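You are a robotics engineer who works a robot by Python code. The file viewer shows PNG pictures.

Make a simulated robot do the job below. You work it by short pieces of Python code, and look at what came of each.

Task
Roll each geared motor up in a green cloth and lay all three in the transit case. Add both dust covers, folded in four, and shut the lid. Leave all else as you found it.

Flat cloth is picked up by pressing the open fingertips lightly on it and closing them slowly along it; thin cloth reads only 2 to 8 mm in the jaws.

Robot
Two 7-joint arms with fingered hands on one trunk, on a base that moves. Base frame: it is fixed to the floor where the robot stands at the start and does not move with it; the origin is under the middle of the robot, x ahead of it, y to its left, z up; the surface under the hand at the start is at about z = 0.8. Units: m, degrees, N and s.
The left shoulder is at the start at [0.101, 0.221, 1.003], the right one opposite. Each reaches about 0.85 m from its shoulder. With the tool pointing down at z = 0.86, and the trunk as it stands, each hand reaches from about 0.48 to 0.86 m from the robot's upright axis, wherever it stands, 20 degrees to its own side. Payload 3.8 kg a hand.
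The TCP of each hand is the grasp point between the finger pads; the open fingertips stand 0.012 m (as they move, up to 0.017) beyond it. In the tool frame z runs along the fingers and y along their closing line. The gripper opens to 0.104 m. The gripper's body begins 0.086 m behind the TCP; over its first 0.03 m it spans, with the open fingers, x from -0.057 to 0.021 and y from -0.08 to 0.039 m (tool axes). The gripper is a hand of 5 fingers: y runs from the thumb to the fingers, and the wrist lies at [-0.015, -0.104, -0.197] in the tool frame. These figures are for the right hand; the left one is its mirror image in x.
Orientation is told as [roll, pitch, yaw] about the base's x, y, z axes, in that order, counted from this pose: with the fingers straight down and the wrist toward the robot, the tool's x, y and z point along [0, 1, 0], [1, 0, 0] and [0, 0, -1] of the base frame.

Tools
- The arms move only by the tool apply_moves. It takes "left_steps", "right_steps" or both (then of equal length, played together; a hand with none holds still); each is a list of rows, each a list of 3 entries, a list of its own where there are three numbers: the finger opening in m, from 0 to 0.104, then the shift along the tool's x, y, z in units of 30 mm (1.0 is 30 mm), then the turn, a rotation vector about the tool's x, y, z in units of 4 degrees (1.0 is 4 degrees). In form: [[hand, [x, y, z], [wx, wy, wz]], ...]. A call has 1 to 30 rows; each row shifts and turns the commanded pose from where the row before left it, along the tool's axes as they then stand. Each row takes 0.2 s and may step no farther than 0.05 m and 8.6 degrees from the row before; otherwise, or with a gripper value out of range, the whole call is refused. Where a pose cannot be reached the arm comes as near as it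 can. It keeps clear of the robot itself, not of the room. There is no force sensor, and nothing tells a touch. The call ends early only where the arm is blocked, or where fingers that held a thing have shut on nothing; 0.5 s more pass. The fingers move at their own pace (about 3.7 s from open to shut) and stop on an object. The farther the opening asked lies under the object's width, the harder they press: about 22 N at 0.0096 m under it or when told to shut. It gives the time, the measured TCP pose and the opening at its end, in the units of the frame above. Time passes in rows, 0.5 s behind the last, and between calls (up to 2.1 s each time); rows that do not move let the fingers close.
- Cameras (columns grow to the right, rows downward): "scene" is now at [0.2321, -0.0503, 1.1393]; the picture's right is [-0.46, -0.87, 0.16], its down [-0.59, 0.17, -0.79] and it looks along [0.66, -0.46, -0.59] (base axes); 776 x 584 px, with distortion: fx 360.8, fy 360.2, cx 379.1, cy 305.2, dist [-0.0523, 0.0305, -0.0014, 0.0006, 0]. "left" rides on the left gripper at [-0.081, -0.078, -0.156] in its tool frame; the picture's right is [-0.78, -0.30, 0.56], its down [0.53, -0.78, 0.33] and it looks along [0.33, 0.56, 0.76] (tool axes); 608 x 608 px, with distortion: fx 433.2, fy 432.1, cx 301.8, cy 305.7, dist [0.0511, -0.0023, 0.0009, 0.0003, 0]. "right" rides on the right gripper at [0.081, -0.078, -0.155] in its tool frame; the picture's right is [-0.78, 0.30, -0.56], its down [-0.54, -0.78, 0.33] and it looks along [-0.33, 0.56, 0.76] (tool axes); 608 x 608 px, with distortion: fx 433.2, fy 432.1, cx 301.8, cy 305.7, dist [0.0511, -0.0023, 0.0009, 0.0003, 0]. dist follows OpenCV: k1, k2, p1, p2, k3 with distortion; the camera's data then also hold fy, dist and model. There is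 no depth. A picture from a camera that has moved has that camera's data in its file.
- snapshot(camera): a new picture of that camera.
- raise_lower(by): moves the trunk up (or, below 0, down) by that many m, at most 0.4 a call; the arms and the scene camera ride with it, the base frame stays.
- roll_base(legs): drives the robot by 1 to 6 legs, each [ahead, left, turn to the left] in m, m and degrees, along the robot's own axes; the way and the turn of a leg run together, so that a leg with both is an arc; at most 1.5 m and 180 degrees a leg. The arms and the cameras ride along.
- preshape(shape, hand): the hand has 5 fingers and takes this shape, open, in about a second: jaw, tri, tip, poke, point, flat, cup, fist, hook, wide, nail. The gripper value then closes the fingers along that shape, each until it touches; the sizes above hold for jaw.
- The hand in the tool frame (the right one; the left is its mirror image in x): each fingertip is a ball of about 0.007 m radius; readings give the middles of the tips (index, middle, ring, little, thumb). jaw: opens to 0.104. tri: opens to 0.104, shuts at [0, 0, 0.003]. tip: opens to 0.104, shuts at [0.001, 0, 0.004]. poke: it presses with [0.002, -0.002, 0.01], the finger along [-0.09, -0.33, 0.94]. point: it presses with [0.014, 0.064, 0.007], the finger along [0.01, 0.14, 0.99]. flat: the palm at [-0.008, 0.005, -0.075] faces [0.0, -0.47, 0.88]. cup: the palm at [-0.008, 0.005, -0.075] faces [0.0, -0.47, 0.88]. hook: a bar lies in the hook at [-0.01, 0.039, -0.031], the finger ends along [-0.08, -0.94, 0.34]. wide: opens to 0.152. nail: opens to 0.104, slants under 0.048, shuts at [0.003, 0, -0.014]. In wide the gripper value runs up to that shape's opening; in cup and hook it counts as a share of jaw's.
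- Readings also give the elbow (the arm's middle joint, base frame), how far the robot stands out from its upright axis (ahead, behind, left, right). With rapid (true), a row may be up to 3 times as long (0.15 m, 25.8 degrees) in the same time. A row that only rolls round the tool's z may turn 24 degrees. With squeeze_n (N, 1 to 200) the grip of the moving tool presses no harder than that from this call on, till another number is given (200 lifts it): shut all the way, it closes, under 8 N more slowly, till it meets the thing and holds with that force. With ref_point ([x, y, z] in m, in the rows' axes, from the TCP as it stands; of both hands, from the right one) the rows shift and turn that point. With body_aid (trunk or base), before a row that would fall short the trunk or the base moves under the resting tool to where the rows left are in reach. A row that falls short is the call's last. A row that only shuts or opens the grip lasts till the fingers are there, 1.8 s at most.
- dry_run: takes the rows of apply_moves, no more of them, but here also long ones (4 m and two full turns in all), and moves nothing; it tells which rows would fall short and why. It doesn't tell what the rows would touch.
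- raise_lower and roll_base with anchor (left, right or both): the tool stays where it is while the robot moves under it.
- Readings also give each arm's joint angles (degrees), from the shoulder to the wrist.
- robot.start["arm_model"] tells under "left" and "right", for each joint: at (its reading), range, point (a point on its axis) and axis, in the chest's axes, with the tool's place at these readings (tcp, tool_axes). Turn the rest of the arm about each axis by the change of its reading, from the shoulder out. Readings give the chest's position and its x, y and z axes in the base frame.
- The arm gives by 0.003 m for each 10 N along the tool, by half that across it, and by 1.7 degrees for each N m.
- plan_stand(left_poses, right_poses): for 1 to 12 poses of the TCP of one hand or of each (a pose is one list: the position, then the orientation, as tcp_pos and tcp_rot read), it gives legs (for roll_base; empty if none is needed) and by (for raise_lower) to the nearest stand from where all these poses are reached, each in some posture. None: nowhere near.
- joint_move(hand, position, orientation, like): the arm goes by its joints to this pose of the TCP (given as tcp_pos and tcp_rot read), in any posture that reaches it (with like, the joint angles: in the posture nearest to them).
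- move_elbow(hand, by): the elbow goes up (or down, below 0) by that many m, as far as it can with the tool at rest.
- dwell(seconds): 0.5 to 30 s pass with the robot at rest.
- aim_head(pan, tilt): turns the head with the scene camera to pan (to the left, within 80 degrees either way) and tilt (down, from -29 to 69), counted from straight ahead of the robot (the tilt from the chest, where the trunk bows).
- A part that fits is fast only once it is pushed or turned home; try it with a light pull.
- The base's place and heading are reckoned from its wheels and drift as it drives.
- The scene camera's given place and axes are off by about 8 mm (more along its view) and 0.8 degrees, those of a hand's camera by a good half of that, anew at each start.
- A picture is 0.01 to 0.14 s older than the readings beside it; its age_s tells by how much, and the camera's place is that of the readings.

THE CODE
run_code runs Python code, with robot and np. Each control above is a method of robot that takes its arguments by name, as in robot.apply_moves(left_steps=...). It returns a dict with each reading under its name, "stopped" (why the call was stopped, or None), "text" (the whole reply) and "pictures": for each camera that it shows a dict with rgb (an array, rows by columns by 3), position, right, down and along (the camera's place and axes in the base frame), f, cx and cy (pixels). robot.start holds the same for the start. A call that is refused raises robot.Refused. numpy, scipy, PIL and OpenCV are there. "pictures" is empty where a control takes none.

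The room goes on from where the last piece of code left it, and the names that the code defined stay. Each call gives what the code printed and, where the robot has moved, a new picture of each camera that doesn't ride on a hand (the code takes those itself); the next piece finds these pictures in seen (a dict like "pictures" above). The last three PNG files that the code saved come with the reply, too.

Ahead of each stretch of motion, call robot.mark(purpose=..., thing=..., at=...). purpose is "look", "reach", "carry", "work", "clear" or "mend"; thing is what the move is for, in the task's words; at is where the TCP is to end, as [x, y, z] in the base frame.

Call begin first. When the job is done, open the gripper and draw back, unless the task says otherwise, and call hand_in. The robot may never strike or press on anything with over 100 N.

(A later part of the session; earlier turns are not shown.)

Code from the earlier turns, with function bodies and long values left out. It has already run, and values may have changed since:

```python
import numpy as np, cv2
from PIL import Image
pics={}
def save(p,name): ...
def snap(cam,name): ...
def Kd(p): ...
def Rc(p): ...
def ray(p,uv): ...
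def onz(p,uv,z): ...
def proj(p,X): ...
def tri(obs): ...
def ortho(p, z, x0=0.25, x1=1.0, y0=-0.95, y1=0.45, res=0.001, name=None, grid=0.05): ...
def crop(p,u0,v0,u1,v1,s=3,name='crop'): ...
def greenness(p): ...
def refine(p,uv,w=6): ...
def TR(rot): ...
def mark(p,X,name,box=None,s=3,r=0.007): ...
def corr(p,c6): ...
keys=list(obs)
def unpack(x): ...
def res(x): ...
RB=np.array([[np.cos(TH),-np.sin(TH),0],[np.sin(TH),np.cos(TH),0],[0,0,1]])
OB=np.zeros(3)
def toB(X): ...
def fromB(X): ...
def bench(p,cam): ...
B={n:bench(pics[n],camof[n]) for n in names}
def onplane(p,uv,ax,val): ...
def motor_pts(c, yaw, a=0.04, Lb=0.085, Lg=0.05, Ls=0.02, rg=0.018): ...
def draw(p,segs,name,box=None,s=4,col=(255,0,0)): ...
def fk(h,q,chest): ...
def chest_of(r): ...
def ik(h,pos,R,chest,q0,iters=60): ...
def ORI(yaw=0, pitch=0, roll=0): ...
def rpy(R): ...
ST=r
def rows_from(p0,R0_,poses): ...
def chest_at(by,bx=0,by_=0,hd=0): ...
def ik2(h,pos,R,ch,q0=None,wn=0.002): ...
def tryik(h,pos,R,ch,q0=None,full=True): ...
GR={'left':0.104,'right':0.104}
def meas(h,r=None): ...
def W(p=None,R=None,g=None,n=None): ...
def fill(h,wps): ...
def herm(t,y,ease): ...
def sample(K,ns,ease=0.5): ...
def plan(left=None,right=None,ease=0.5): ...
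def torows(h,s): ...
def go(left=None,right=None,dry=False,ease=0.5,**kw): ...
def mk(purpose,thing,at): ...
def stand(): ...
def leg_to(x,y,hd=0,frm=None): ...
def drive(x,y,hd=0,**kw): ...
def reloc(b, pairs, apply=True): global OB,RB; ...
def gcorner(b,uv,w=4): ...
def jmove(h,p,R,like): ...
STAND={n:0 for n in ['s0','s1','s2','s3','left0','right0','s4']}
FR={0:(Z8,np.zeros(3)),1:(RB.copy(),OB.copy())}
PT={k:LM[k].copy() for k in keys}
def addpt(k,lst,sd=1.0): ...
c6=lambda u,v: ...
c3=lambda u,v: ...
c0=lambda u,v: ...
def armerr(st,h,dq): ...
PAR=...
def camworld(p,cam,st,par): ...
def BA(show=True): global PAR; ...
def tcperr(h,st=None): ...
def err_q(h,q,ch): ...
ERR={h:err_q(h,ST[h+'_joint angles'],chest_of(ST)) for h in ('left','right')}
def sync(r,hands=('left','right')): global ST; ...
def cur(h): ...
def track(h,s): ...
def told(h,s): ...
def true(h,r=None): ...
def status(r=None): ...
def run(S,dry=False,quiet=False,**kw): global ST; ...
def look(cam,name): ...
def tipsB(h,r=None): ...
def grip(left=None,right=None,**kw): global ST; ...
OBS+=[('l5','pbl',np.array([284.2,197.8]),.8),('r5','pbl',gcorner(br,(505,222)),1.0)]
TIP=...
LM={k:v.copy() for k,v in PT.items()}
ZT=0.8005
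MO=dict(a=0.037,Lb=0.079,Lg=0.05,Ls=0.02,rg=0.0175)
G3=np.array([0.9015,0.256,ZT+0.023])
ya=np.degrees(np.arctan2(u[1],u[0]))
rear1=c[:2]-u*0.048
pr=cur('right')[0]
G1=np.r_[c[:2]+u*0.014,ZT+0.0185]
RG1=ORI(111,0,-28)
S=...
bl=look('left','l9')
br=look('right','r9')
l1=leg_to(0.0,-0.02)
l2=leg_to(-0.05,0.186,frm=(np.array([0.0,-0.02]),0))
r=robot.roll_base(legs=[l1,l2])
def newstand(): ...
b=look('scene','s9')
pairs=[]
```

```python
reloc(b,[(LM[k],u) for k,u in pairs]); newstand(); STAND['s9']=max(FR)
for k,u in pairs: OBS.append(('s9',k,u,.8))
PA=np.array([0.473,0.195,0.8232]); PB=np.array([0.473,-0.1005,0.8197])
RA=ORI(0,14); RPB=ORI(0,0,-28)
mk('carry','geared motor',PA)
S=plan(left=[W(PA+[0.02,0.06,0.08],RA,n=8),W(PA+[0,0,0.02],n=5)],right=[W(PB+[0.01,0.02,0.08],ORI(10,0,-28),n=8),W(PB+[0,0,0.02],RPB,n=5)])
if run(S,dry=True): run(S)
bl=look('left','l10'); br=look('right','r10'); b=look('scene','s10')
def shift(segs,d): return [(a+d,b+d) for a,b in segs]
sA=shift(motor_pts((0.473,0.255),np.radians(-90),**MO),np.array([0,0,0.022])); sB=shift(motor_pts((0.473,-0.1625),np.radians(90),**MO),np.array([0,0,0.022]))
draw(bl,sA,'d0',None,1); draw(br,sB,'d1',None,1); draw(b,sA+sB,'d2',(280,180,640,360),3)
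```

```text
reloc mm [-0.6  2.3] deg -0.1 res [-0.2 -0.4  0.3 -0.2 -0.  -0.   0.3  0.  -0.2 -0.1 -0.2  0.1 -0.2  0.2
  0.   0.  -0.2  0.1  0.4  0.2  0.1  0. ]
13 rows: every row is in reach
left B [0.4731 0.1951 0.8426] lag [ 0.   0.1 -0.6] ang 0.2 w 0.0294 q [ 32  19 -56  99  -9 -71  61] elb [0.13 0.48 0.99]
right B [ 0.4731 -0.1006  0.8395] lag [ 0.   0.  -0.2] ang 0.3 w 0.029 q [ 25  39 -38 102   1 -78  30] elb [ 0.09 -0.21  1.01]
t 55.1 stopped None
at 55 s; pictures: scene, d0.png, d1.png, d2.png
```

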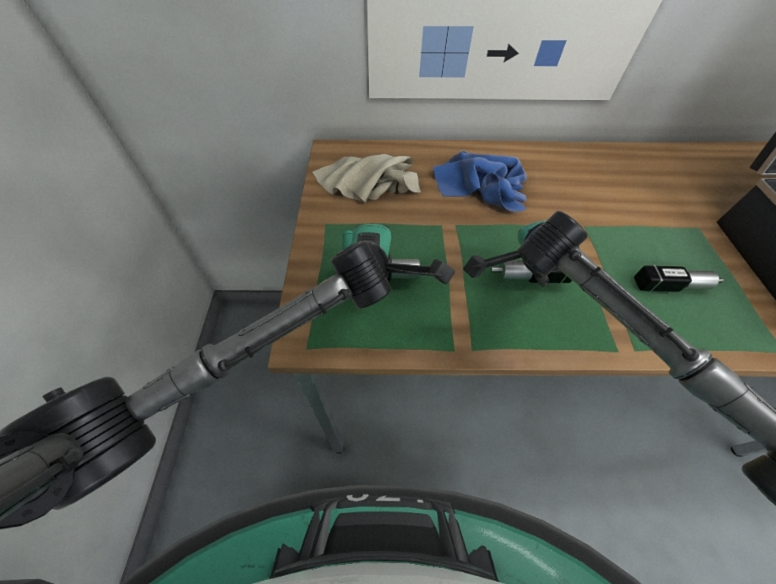

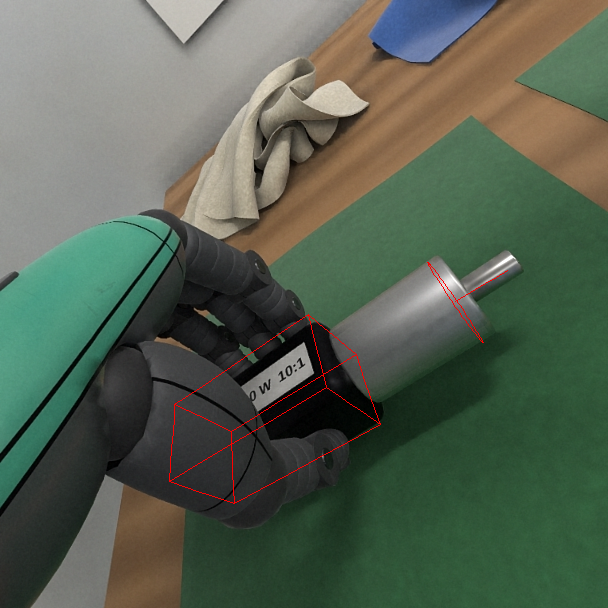

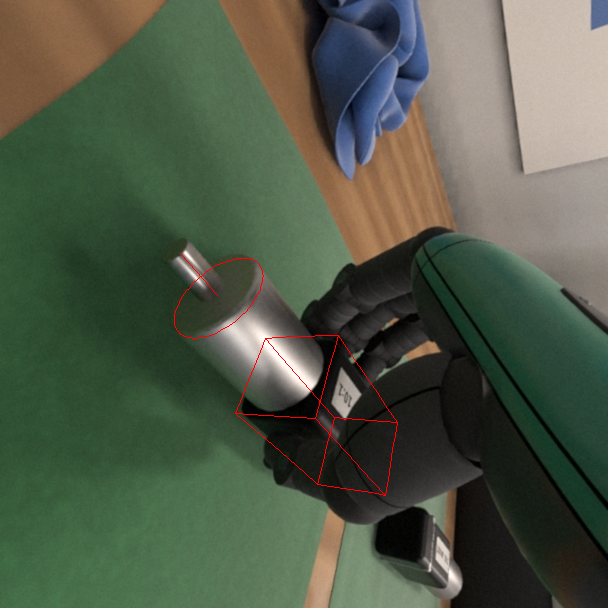

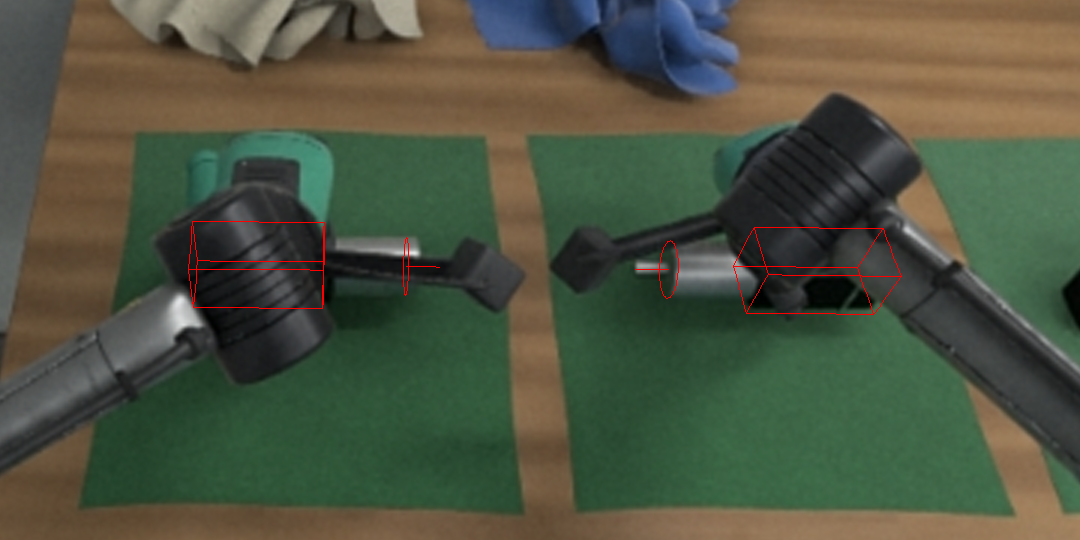

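```python
for k in ('Afr','Bfl'):
    u0=proj(bl,LM[k]); u=refine(bl,u0,6); print(k,(u-u0).round(1)); OBS.append(('l10',k,u,.8))
OBS+=[('l10','pbl',gcorner(bl,(184,42)),1.0),('r10','pbr',gcorner(br,(524,173)),1.0)]
print(proj(bl,LM['pbl'])-OBS[-2][2],proj(br,LM['pbr'])-OBS[-1][2])
mk('carry','geared motor',PA)
go(left=[W(PA+[0,0.002,0],n=4)],right=[W(PB,n=4)],quiet=True)
mk('clear','geared motor',PA)
grip(left=0.056,right=0.056)
def chB_(): ch=chest_of(ST); return (toB(ch[0]),RB.T@ch[1])
for x,z,yaw,roll in ((0.341,0.812,90,0),(0.341,0.812,80,0),(0.454,0.91,90,5),(0.516,0.83,90,0),(0.516,0.83,90,10),(0.516,0.83,75,10),(0.516,0.83,60,10)):
    print(x,z,yaw,roll,tryik('right',[x,0.186-0.085,z],ORI(yaw,0,roll),chB_()))
print(ST['left_fingertips'],ST['right_fingertips'])
```

```text
Afr [-3.3  2.5]
Bfl [-5.2  3.5]
[ 1.33248669 -6.53064757] [3.18173983 0.89426981]
left B [0.4722 0.1971 0.8228] lag [-0.8  0.1 -0.3] ang 0.1 w 0.0564 q [ 31  19 -57  96 -10 -68  62] elb [0.13 0.48 0.98]
right B [ 0.4729 -0.1004  0.8192] lag [-0.2  0.1 -0.4] ang 0.2 w 0.0545 q [ 24  38 -39  99  -1 -76  31] elb [ 0.09 -0.2   1.01]
t 58.3 stopped None
0.341 0.812 90 0 OK  m 41 q[ 46  49 -69 103  85 -54 -50] elb[ 0.13 -0.24  1.08]
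0.341 0.812 80 0 OK  m 37 q[ 39  49 -62 107  75 -52 -38] elb[ 0.11 -0.24  1.06]
0.454 0.91 90 5 OK  m 47 q[ 71  37 -76  78 106 -68 -57] elb[ 0.22 -0.19  1.14]
0.516 0.83 90 0 OK  m 45 q[ 63  22 -65  51  96 -68 -75] elb[ 0.23 -0.12  1.09]
0.516 0.83 90 10 OK  m 21 q[ 68   7 -57  23  93 -80 -82] elb[ 0.25 -0.05  1.11]
0.516 0.83 75 10 OK  m 44 q[ 63  21 -65  47  98 -67 -60] elb[ 0.23 -0.11  1.09]
0.516 0.83 60 10 OK  m 51 q[ 60  28 -66  61  92 -56 -39] elb[ 0.21 -0.15  1.09]
[[-0.006, 0.0351, 0.0043], [0.0105, 0.0351, 0.0044], [0.0276, 0.0348, 0.0], [0.0426, 0.0366, -0.0123], [-0.0002, -0.0362, 0.0033]] [[0.006, 0.0343, 0.0034], [-0.0109, 0.0353, 0.004], [-0.0278, 0.0358, 0.0], [-0.0431, 0.0382, -0.0117], [-0.001, -0.0356, 0.0024]]
at 58 s; pictures: scene
```

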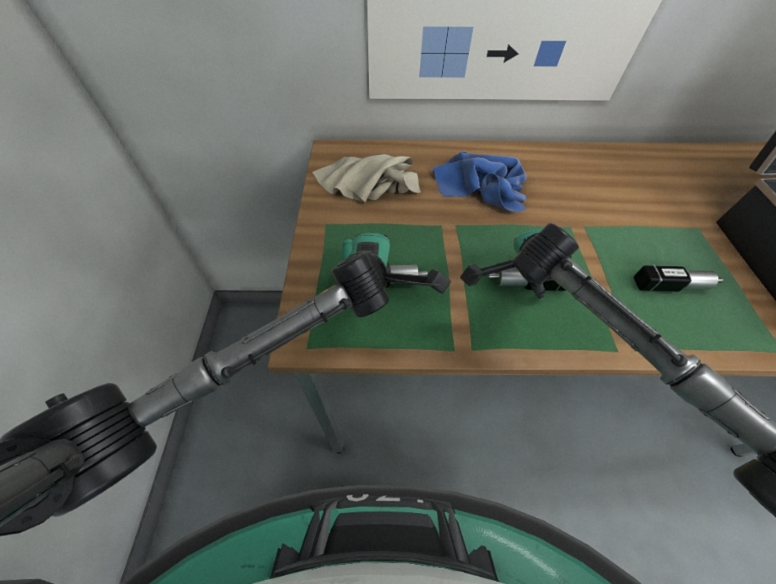

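```python
s=BA(); LM={k:v.copy() for k,v in PT.items()}
for h in ('left','right'): ERR[h]=err_q(h,ST[h+'_joint angles'],chest_of(ST)); print(tcperr(h))
def pinch_pts(c):
    L=LM[c+'nl']; R=LM[c+'nr']
    return np.array([L[0]+0.013,L[1]-0.009-0.022,ZT+0.012]),np.array([R[0]+0.013,R[1]+0.009+0.022,ZT+0.012])
QL,QR=pinch_pts('A'); OL=ORI(-85,1); OR_=ORI(85,1)
mk('reach','green cloth',QL)
S=plan(left=[W(PA+[-0.003,0.008,0.045],ORI(-5,12),n=4),W([0.40,0.26,0.875],ORI(-50,5),g=0.04,n=7),W(QL+[0,0,0.02],OL,g=0.03,n=6)],
       right=[W(PB+[-0.003,0.003,0.048],ORI(5,0,-24),n=4),W([0.40,0.01,0.875],ORI(50,0,-10),g=0.04,n=7),W(QR+[0,0,0.02],OR_,g=0.03,n=6)])
if run(S,dry=True): run(S)
bl=look('left','l11'); br=look('right','r11'); b=look('scene','s11')
print(tipsB('left').round(4),tipsB('right').round(4))
def foot(h): t=tipsB(h); t[:,2]=ZT+0.008; return t[[0,1,4]]
mark(bl,np.vstack([foot('left'),LM['Anl']]),'m0',None,1); mark(br,np.vstack([foot('right'),LM['Anr']]),'m1',None,1)
mark(b,np.vstack([tipsB('left'),tipsB('right')]),'m2',(260,200,520,400),4)
```

```text
cost 30.77458323939249 z [0.80189572] maxres 2.5724244967344676
scene [ 0.0007  0.0025 -0.0115] [-0.51 -0.52 -0.57]
left [-0.0003  0.001   0.007 ] [ 0.16  0.09 -0.27]
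right [-0.0002 -0.0025 -0.0005] [0.2  0.22 1.03]
dq left [ 0.02 -0.14 -0.64  0.05 -0.01  0.45  0.12]
dq right [ 0.03 -0.32  0.32  0.56  0.09 -0.21  0.24]
{'st1': array([-0.0007,  0.0003,  0.0001]), 'st2': array([-0.    , -0.0004,  0.0007])}
(array([-0.00300047, -0.00598798, -0.0012252 ]), array([-0.22771735, -0.0489332 , -0.86055059]))
(array([0.00131305, 0.00489937, 0.00384038]), array([ 0.7556609 , -0.48555667, -0.0555081 ]))
17 rows: every row is in reach
left B [0.3405 0.2814 0.8323] lag [-0.7  0.  -0.2] ang 0.3 w 0.0304 q [ 42  52 -62 107  84 -56 -46] elb [0.12 0.62 1.08]
right B [0.3394 0.0944 0.832 ] lag [-0.4  0.5 -0.5] ang 0.3 w 0.0304 q [ 28  46 -46 107  76 -63 -48] elb [ 0.09 -0.23  1.04]
t 62.2 stopped None
[[0.3372 0.2583 0.8285]
 [0.3534 0.2604 0.8287]
 [0.3692 0.2607 0.8321]
 [0.384  0.2609 0.8447]
 [0.3385 0.3033 0.8288]] [[0.3359 0.1172 0.8278]
 [0.3523 0.1159 0.8278]
 [0.3684 0.1138 0.8323]
 [0.3838 0.1155 0.8438]
 [0.3379 0.0716 0.8279]]
at 62 s; pictures: scene, m0.png, m1.png, m2.png
```

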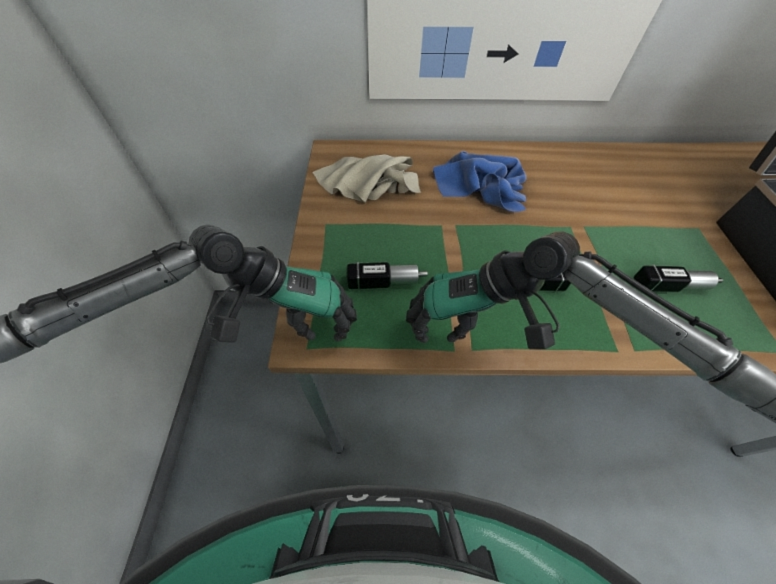

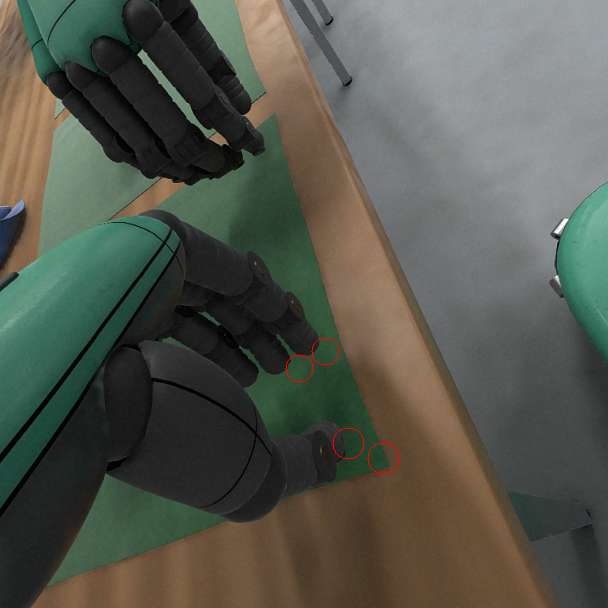

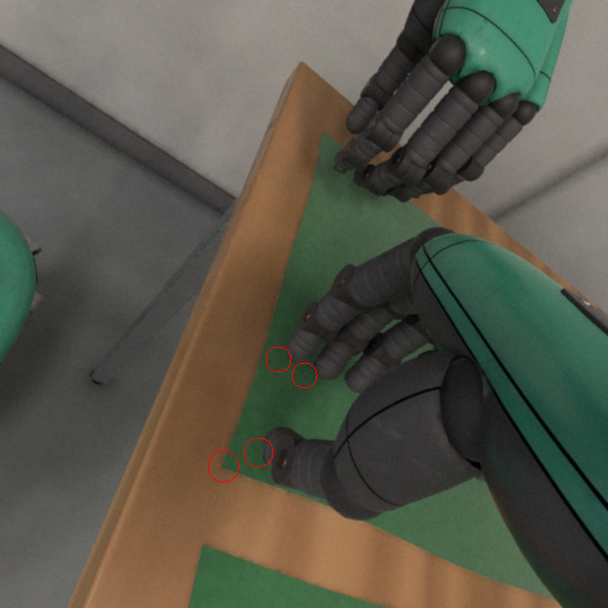

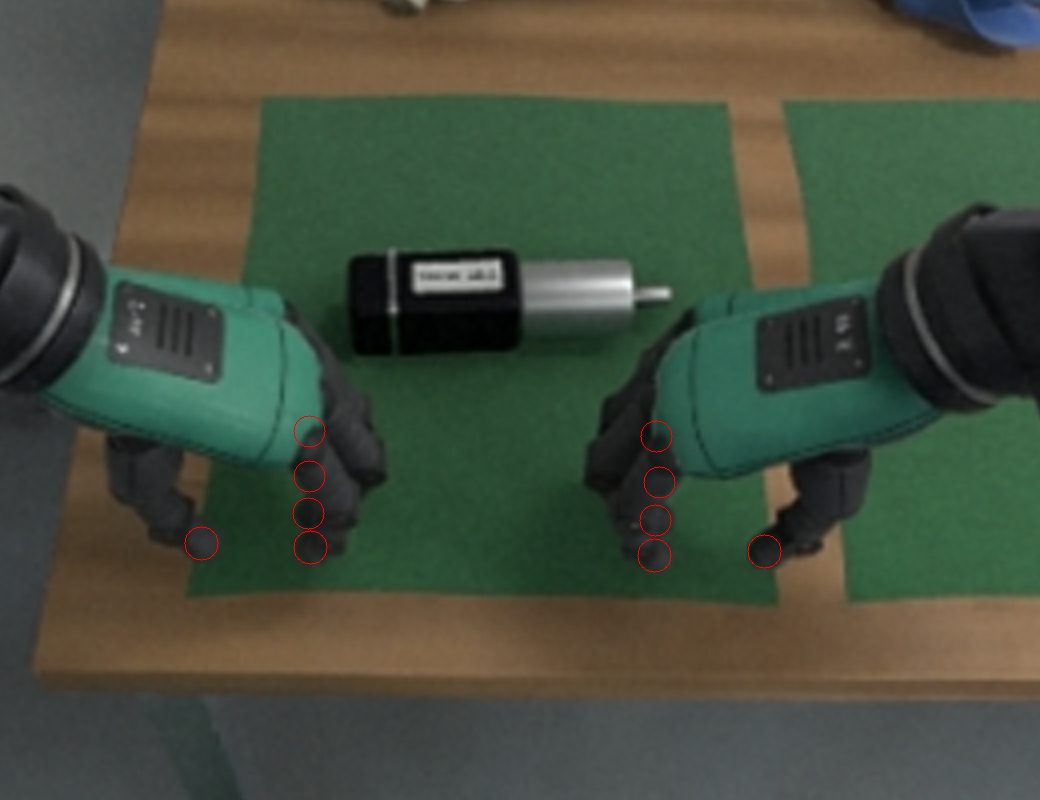

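```python
def addobs(n,lst,w=4,sd=.8):
    for k,uv in lst:
        u=refine(B[n],uv,w); print(n,k,(u-proj(B[n],PT[k])).round(1)); OBS.append((n,k,u,sd))
addobs('l11',[('Anl',(393,471)),('Anr',(275,114)),('Bnl',(266,94))])
addobs('r11',[('Anl',(323,130)),('Anr',(222,467)),('Bnl',(203,545))])
c4=lambda u,v:(260+u/4-.375,200+v/4-.375)
TIP+=[('s11','left',4,c4(201,542),.7),('s11','right',4,c4(765,551),.7),('s11','left',0,c4(314,548),1),('s11','right',0,c4(652,554),1),('r11','left',4,(361,117),1.2),('r11','left',0,(347,158),1.5),('l11','right',0,(252,141),1.5),('l11','right',4,(239,100),1.5)]
s=BA(); LM={k:v.copy() for k,v in PT.items()}
for h in ('left','right'): ERR[h]=err_q(h,ST[h+'_joint angles'],chest_of(ST)); print(tcperr(h),cur(h)[0])
print(PAR['el11'].round(4),PAR['er11'].round(4))
bl=look('left','l12'); br=look('right','r12')
mark(bl,np.vstack([foot('left'),LM['Anl'],tipsB('right'),tipsB('left')]),'m0',(150,50,450,520),2); mark(br,np.vstack([foot('right'),LM['Anr'],tipsB('left'),tipsB('right')]),'m1',(150,50,450,520),2)
```

```text
l11 Anl [10.  12.8]
l11 Anr [ 0.1 -1.9]
l11 Bnl [ 0.3 -1.5]
r11 Anl [-2.1  0.4]
r11 Anr [-1.7  1.2]
r11 Bnl [-1.4 -1.5]
cost 49.25662651477645 z [0.80034925] maxres 3.5038503814037267
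scene [ 0.0003  0.0023 -0.0113] [-0.53 -0.52 -0.58]
left [-0.0009  0.0002  0.0105] [-0.1   0.23 -0.13]
right [-0.0002 -0.0018  0.0002] [0.28 0.19 1.01]
dq left [ 0.04 -0.2  -0.67  0.08 -0.27  0.5   0.11]
dq right [ 0.01 -0.25  0.34  0.57  0.1  -0.14  0.27]
{'st1': array([-0.0009,  0.0008, -0.0002]), 'st2': array([-0.    , -0.0001,  0.0002])}
(array([-0.00251222, -0.00316716, -0.00272502]), array([-0.09292244,  0.01279637, -0.23727166])) [0.34170794 0.28110637 0.83238062]
(array([-0.0002097 ,  0.00442823,  0.00494757]), array([ 0.58346829, -0.20248329,  0.17771687])) [0.33997014 0.093483   0.8324472 ]
[-0.0007 -0.0011  0.0023  0.001  -0.0006  0.0009] [ 0.0003 -0.0004 -0.0003  0.0013  0.0013  0.0005]
at 62 s; pictures: r12.png, m0.png, m1.png
```

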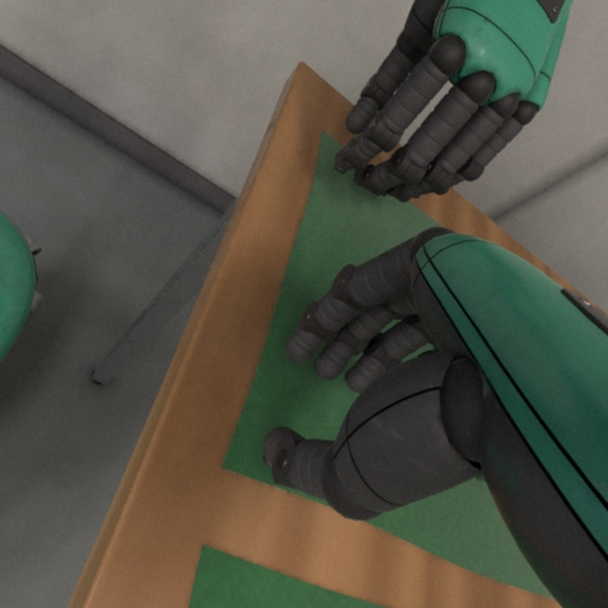

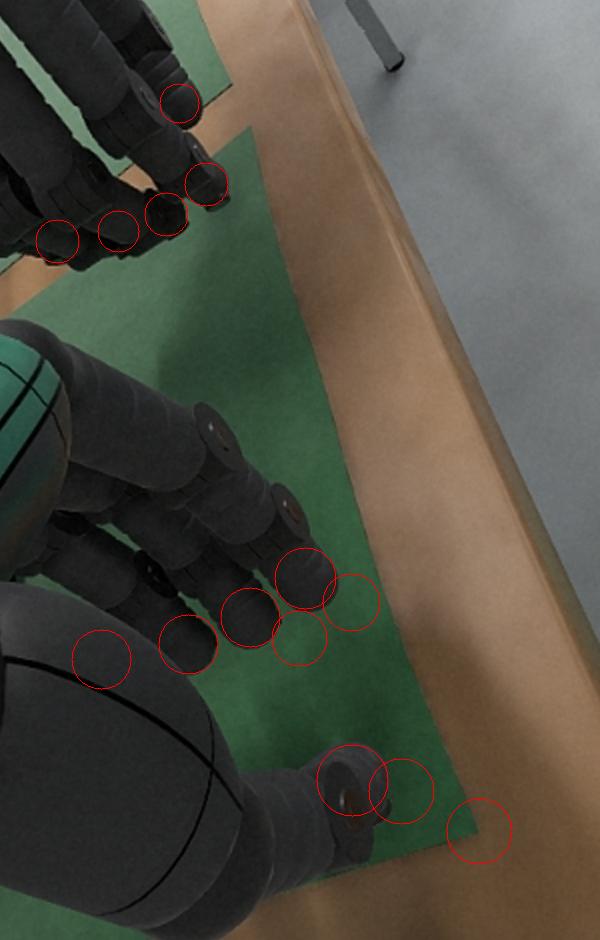

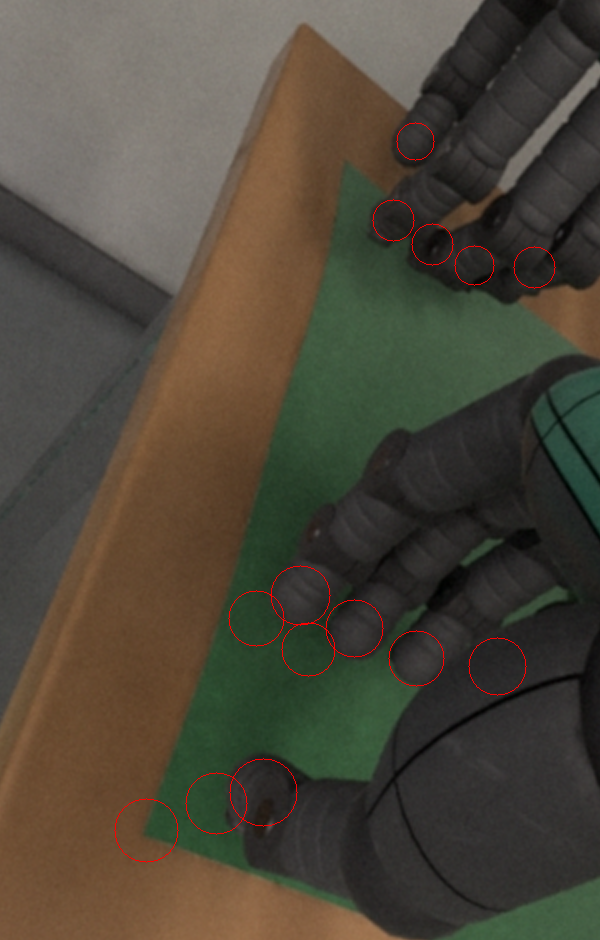

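```python
ZT=0.7995
QL,QR=pinch_pts('A'); QL[2]=QR[2]=0.8105
mk('reach','green cloth',QL)
go(left=[W(QL,n=5)],right=[W(QR,n=5)],ease=0.3)
print(ST['left_fingertips'],ST['right_fingertips']); print(tipsB('left').round(4),tipsB('right').round(4))
bl=look('left','l13'); br=look('right','r13')
```

```text
left B [0.3408 0.283  0.8127] lag [-0.7 -0.2  2.3] ang 0.1 w 0.0304 q [ 40  51 -62 104  83 -54 -48] elb [0.11 0.62 1.07]
right B [0.3408 0.0938 0.8131] lag [ 0.4 -0.1  2.6] ang 0.2 w 0.0304 q [ 28  45 -47 104  75 -61 -50] elb [ 0.09 -0.23  1.03]
t 63.4 stopped None
[[-0.0052, 0.0226, 0.0041], [0.0111, 0.0219, 0.0039], [0.0269, 0.023, 0.0005], [0.0416, 0.0242, -0.0122], [-0.0001, -0.0221, 0.0032]] [[0.0055, 0.0223, 0.0046], [-0.011, 0.0224, 0.0047], [-0.0272, 0.0218, 0.0002], [-0.0425, 0.025, -0.0111], [-0.0004, -0.0229, 0.0036]]
[[0.3376 0.2599 0.809 ]
 [0.3538 0.2621 0.8092]
 [0.3696 0.2625 0.8126]
 [0.3843 0.2628 0.8253]
 [0.3387 0.3049 0.8091]] [[0.3373 0.1165 0.8089]
 [0.3538 0.1152 0.8089]
 [0.3698 0.1131 0.8134]
 [0.3853 0.1147 0.8249]
 [0.3392 0.071  0.8091]]
at 63 s; pictures: scene, l13.png, r13.png
```

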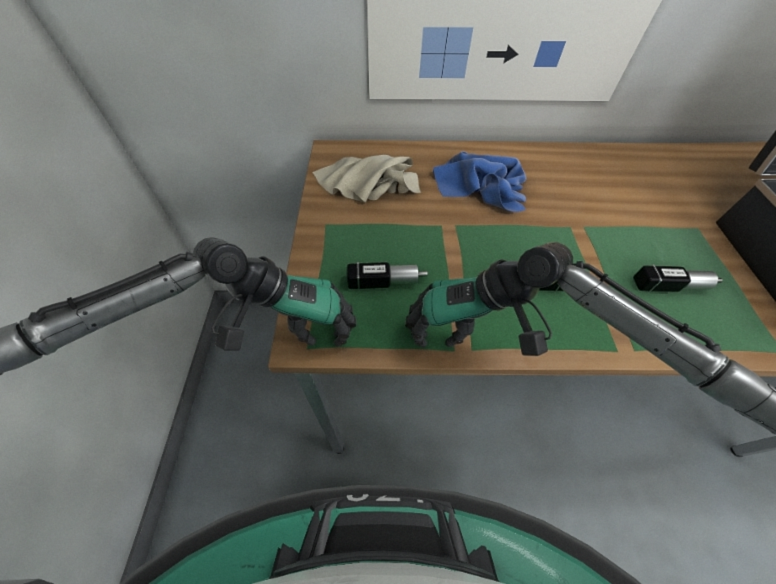

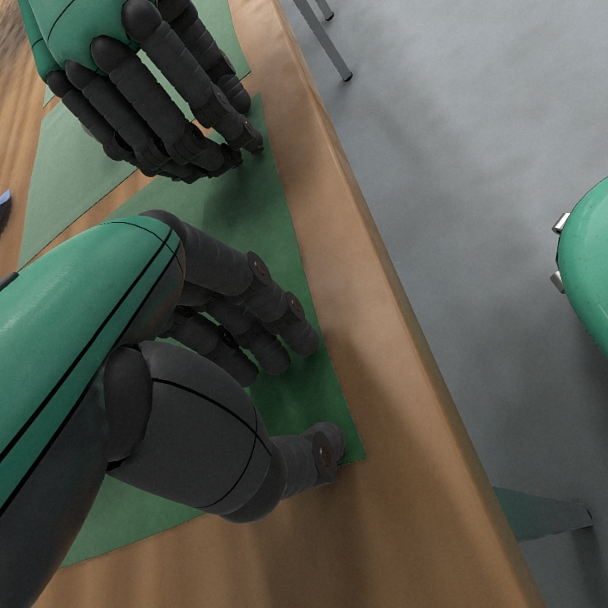

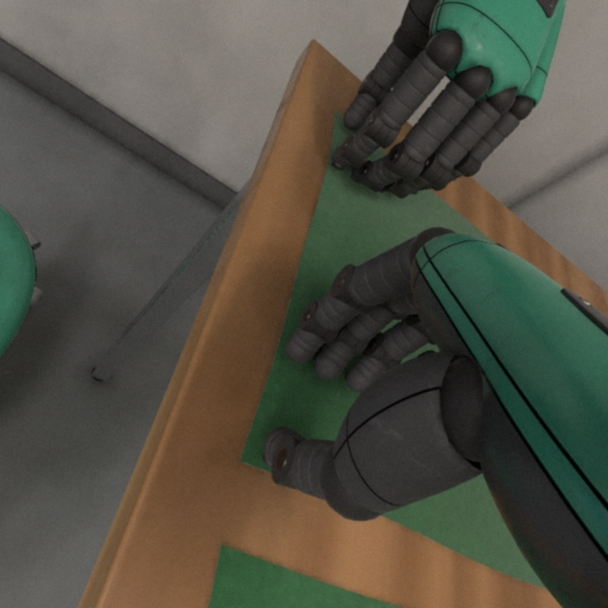

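```python
def sweep(hands,n=7,dz=0.0,share=1.0,g1=0.0):
    S={}
    for h in hands:
        p,R=cur(h); g0=GR[h]; d=R[:,1].copy(); d[2]=0; d/=np.linalg.norm(d); sh=share[h] if isinstance(share,dict) else share
        S[h]=[(p+d*sh*(g0-0.003)/2*(i/n)+[0,0,dz*i/n],R,g0+(g1-g0)*i/n) for i in range(1,n+1)]
        S[h]+=[S[h][-1]]*2
    return S
mk('work','green cloth',QL)
run(sweep(['left','right'],dz=0.0008))
print(ST['left_fingertips'],ST['right_fingertips'])
bl=look('left','l14'); br=look('right','r14')
```

```text
left B [0.3414 0.2694 0.8123] lag [-1.3 -0.3  1.1] ang 0.1 w 0.0056 q [ 41  49 -63 104  82 -54 -46] elb [0.12 0.61 1.07]
right B [0.3418 0.107  0.8127] lag [ 0.2 -0.3  1.4] ang 0.2 w 0.0 q [ 28  43 -48 104  74 -62 -48] elb [ 0.1  -0.22  1.03]
t 65.7 stopped None
[[-0.0065, 0.0112, 0.003], [0.0109, 0.0071, 0.0016], [0.0277, 0.0052, 0.0], [0.0417, 0.0066, -0.0116], [-0.0009, 0.0, -0.0006]] [[0.0073, 0.0015, 0.0049], [-0.0119, 0.0015, 0.0038], [-0.0265, 0.0004, 0.0001], [-0.0422, 0.0008, -0.0122], [-0.0009, -0.0053, 0.0029]]
at 67 s; pictures: scene, l14.png, r14.png
```

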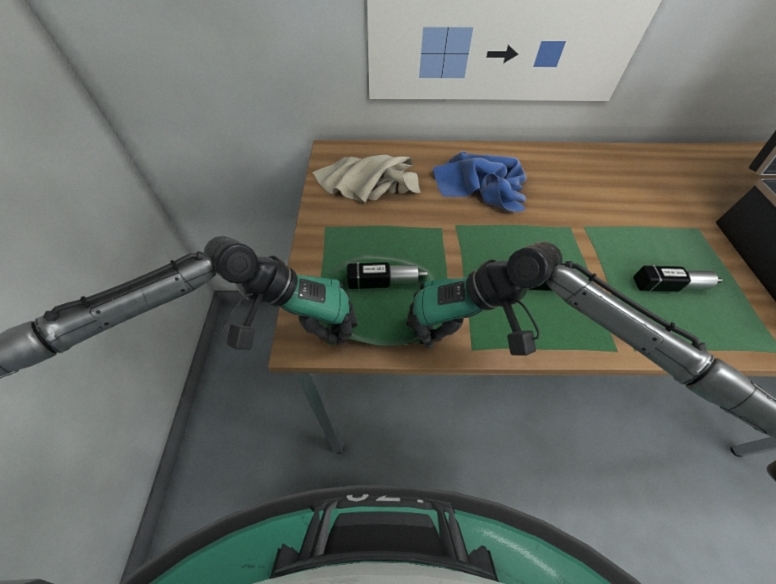

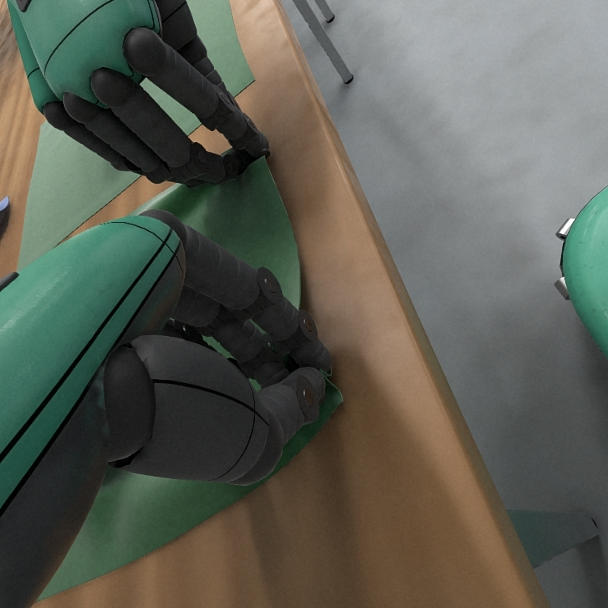

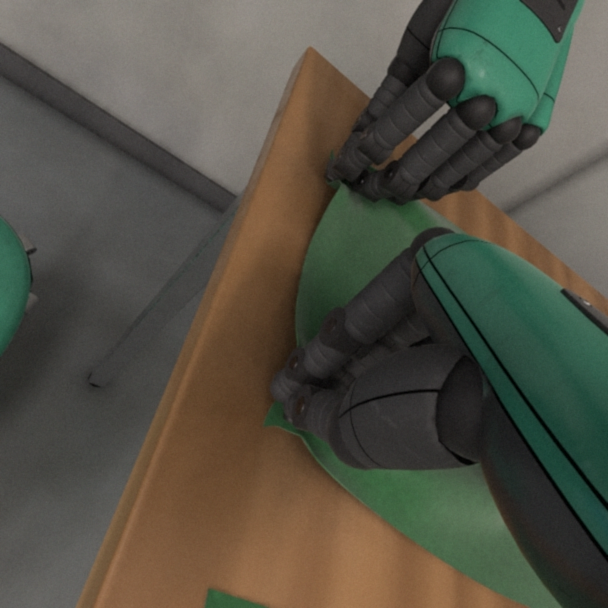

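```python
b=look('scene','s14')
crop(b,290,210,490,380,5,'c0'); crop(bl,170,90,380,450,3,'c1'); crop(br,230,130,430,470,3,'c2')
```

```text
at 67 s; pictures: c0.png, c1.png, c2.png
```

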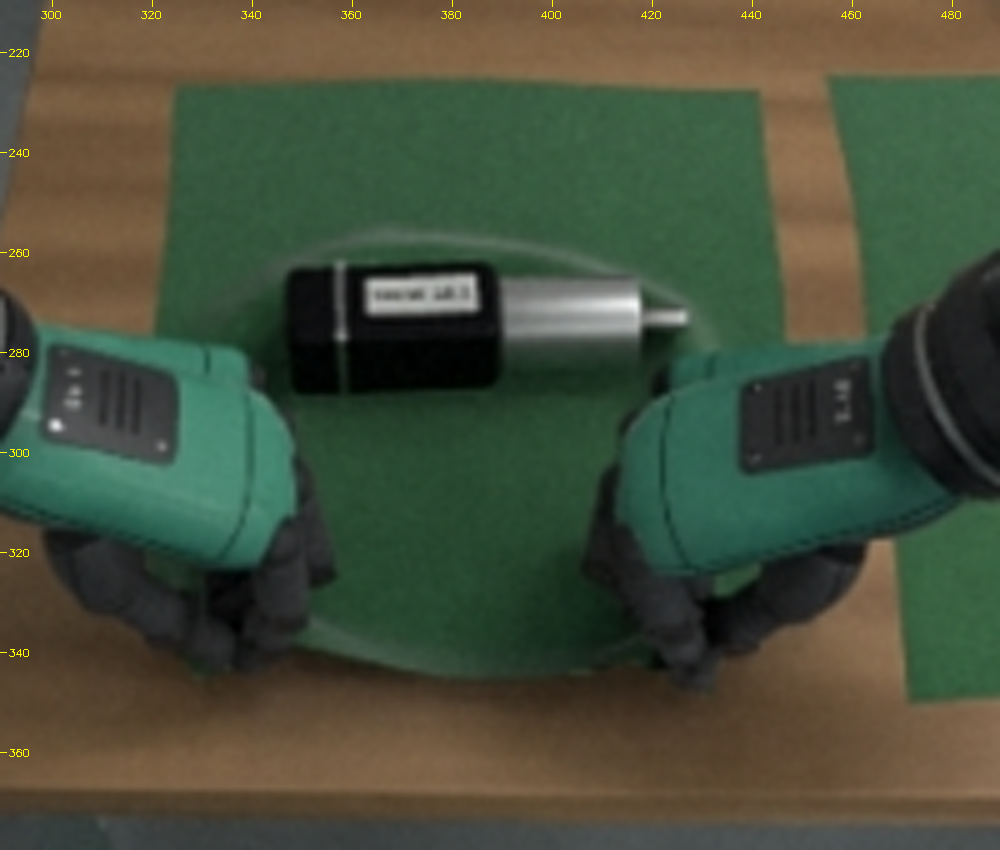

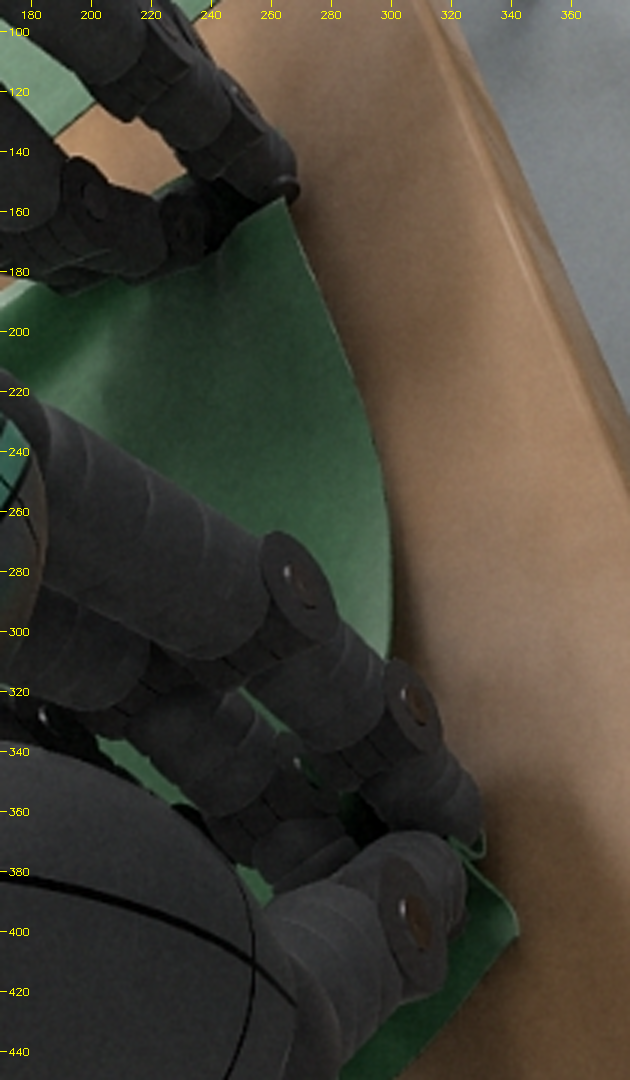

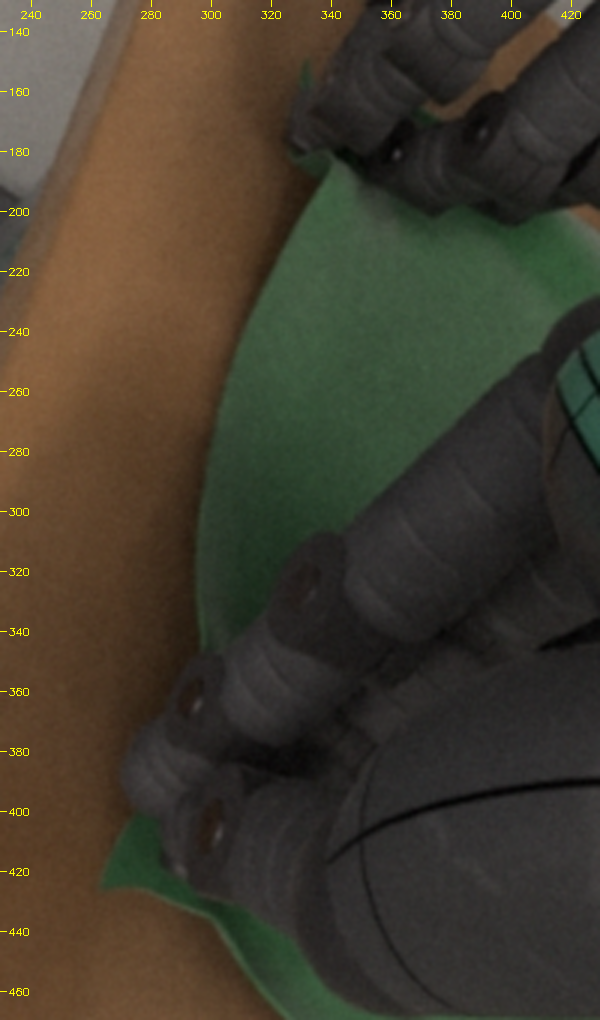

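```python
yl=cur('left')[0][1]; yr=cur('right')[0][1]
mk('work','green cloth',[0.515,yl,0.83])
go(left=[W([0.348,yl,0.835],n=3),W([0.366,yl,0.86],n=3)],right=[W([0.348,yr,0.835],n=3),W([0.366,yr,0.86],n=3)])
bl=look('left','l15'); br=look('right','r15'); print(ST['left_fingertips'],ST['right_fingertips'])
```

```text
left B [0.3654 0.2693 0.8602] lag [-0.7 -0.4  0.2] ang 0.2 w 0.001 q [ 46  48 -60 104  85 -60 -44] elb [0.13 0.61 1.08]
right B [0.3658 0.107  0.8604] lag [-0.3 -0.3  0.4] ang 0.3 w 0.0 q [ 34  42 -46 104  76 -67 -46] elb [ 0.12 -0.21  1.04]
t 68.7 stopped None
[[-0.0015, 0.0121, 0.0049], [0.0117, 0.0033, 0.0019], [0.027, 0.0023, 0.001], [0.042, 0.0043, -0.0115], [0.0002, -0.0006, -0.0001]] [[0.0069, -0.0022, 0.0033], [-0.0136, 0.003, 0.0035], [-0.0265, 0.0004, 0.0001], [-0.0422, 0.0008, -0.0122], [-0.0026, -0.0007, 0.002]]
at 70 s; pictures: scene, l15.png, r15.png
```

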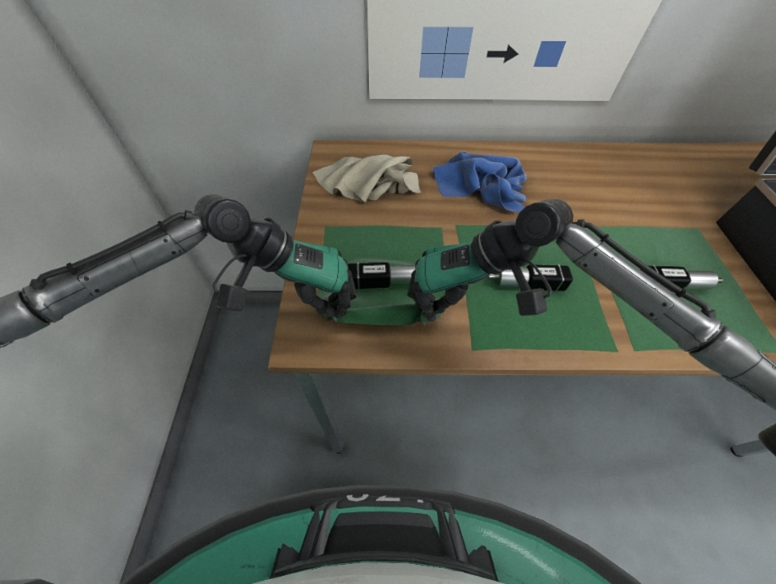

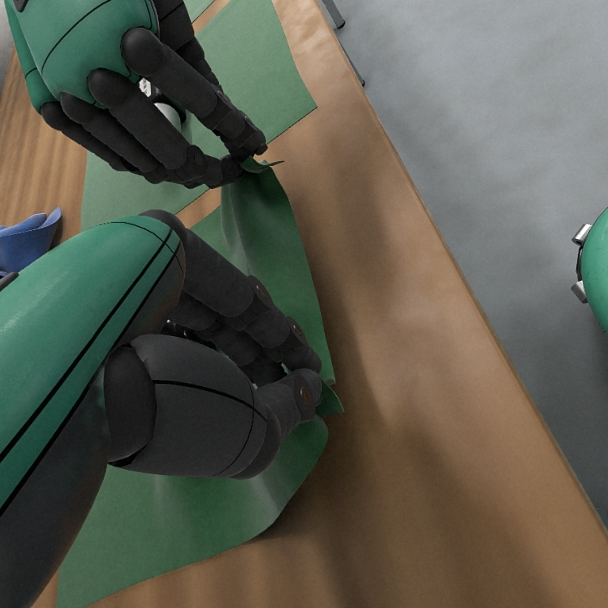

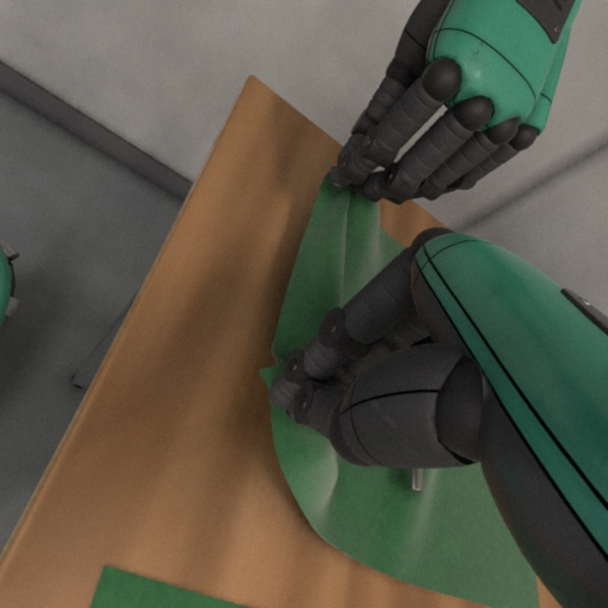

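```python
def both(pts):
    return dict(left=[W([x,yl+dy,z],ORI(-yaw,0,-roll),n=n) for x,dy,z,yaw,roll,n in pts],right=[W([x,yr-dy,z],ORI(yaw,0,roll),n=n) for x,dy,z,yaw,roll,n in pts])
S=plan(**both([(0.405,0.001,0.891,84,3,4),(0.454,0.002,0.901,82,6,4),(0.495,0.002,0.884,79,9,4),(0.511,0.002,0.856,76,12,3)]))
if run(S,dry=True): run(S)
bl=look('left','l16'); br=look('right','r16'); b=look('scene','s16'); crop(b,290,190,490,360,5,'c0')
```

```text
15 rows: every row is in reach
left B [0.5093 0.2717 0.856 ] lag [-1.7  0.1 -0. ] ang 0.3 w 0.001 q [ 62  21 -58  50  93 -74 -57] elb [0.23 0.49 1.09]
right B [0.5107 0.1048 0.8565] lag [-0.5 -0.3  0.5] ang 0.2 w 0.0 q [ 57  17 -46  50  82 -78 -58] elb [ 0.22 -0.1   1.07]
t 76.3 stopped None
at 76 s; pictures: scene, r16.png, s16.png, c0.png
```

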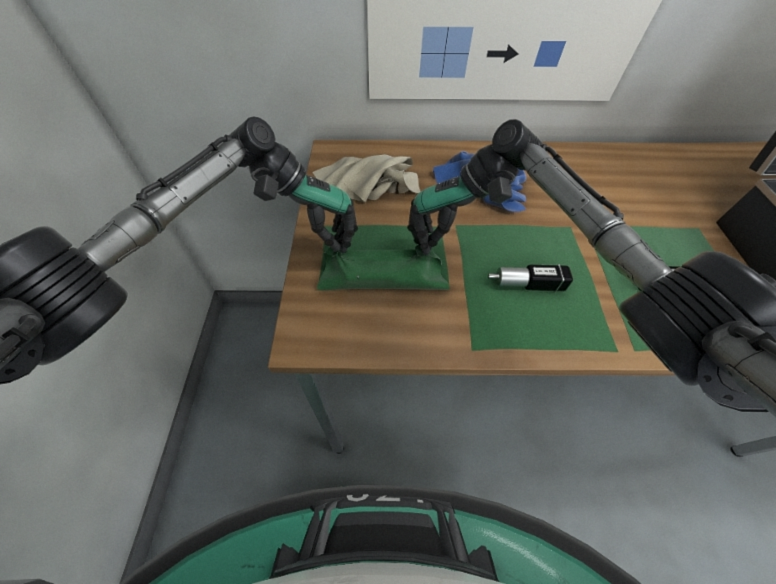

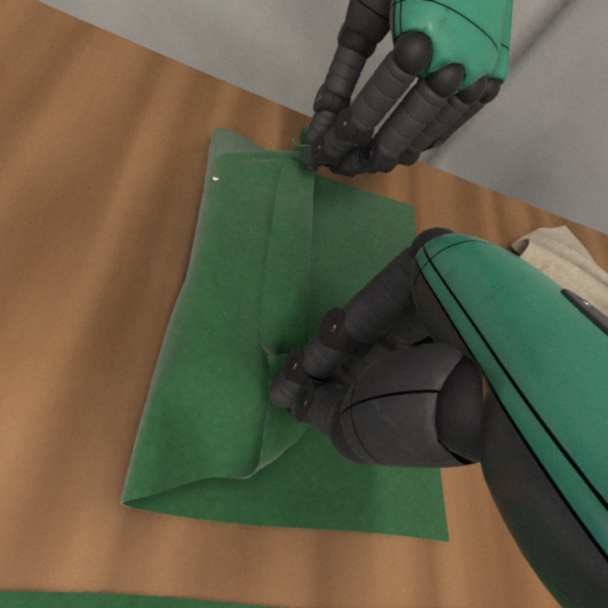

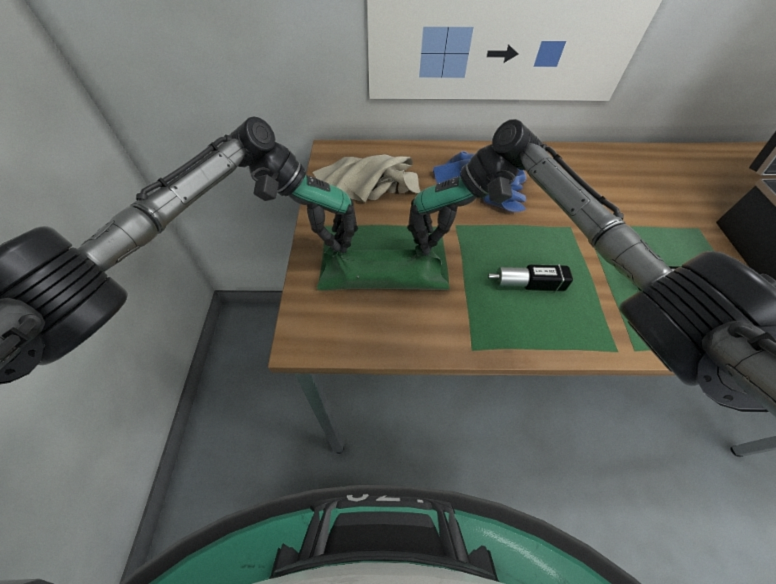

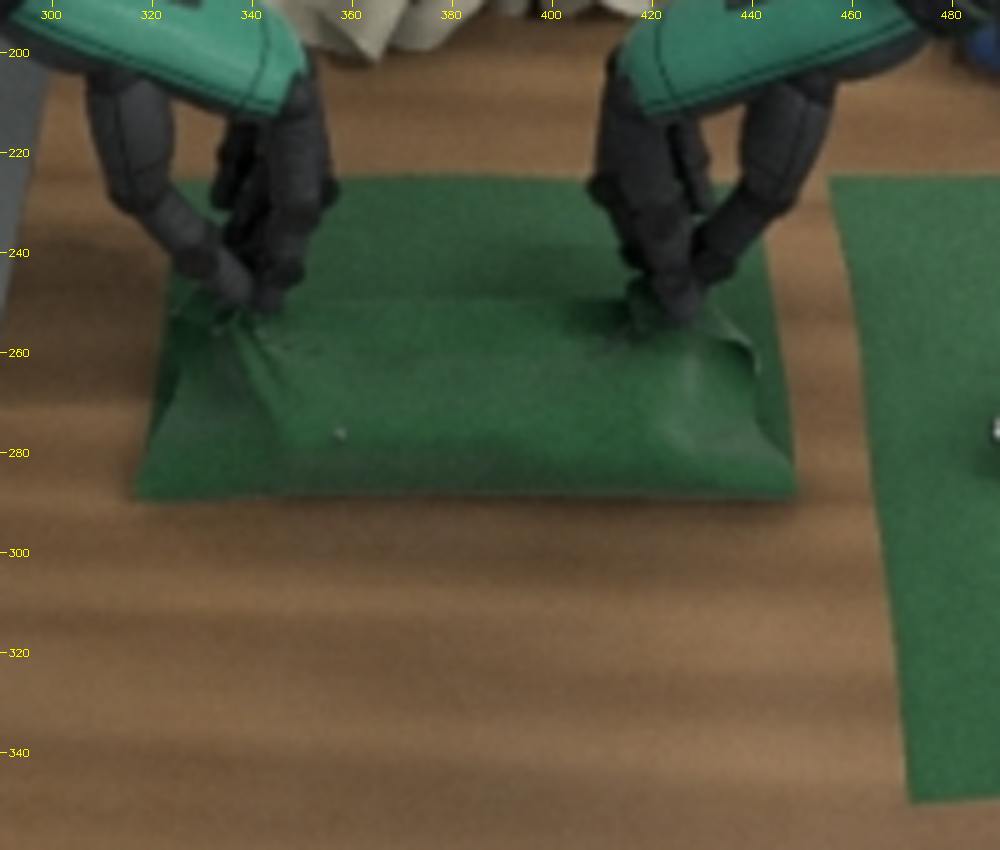

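```python
mk('work','green cloth',[0.512,yl,0.83])
S=plan(**both([(0.513,0.003,0.83,74,14,4)]))
if run(S,dry=True): run(S)
br=look('right','r17')
mk('clear','green cloth',[0.53,yl,0.87])
grip(left=0.022,right=0.022)
br=look('right','r18'); b=look('scene','s18'); crop(b,290,190,490,360,5,'c0')
Image.fromarray(np.hstack([pics['r17']['rgb'],pics['r18']['rgb']])).save('c1.png')
```

```text
4 rows: every row is in reach
left B [0.5124 0.2723 0.8301] lag [-0.6 -0.3  0.1] ang 0.1 w 0.001 q [ 62  18 -57  42  93 -72 -60] elb [0.23 0.47 1.09]
right B [0.513  0.1037 0.8301] lag [-0.2 -0.5  0.1] ang 0.3 w 0.0 q [ 58  14 -45  41  82 -76 -61] elb [ 0.23 -0.09  1.07]
t 77.5 stopped None
left B [0.5124 0.2728 0.8297] lag [-0.5  0.2 -0.3] ang 0.2 w 0.0238 q [ 62  18 -57  42  93 -72 -60] elb [0.23 0.47 1.09]
right B [0.513  0.1037 0.8302] lag [-0.2 -0.5  0.2] ang 0.3 w 0.0228 q [ 58  14 -45  42  82 -76 -61] elb [ 0.23 -0.09  1.08]
t 78.7 stopped None
at 79 s; pictures: scene, s18.png, c0.png, c1.png
```

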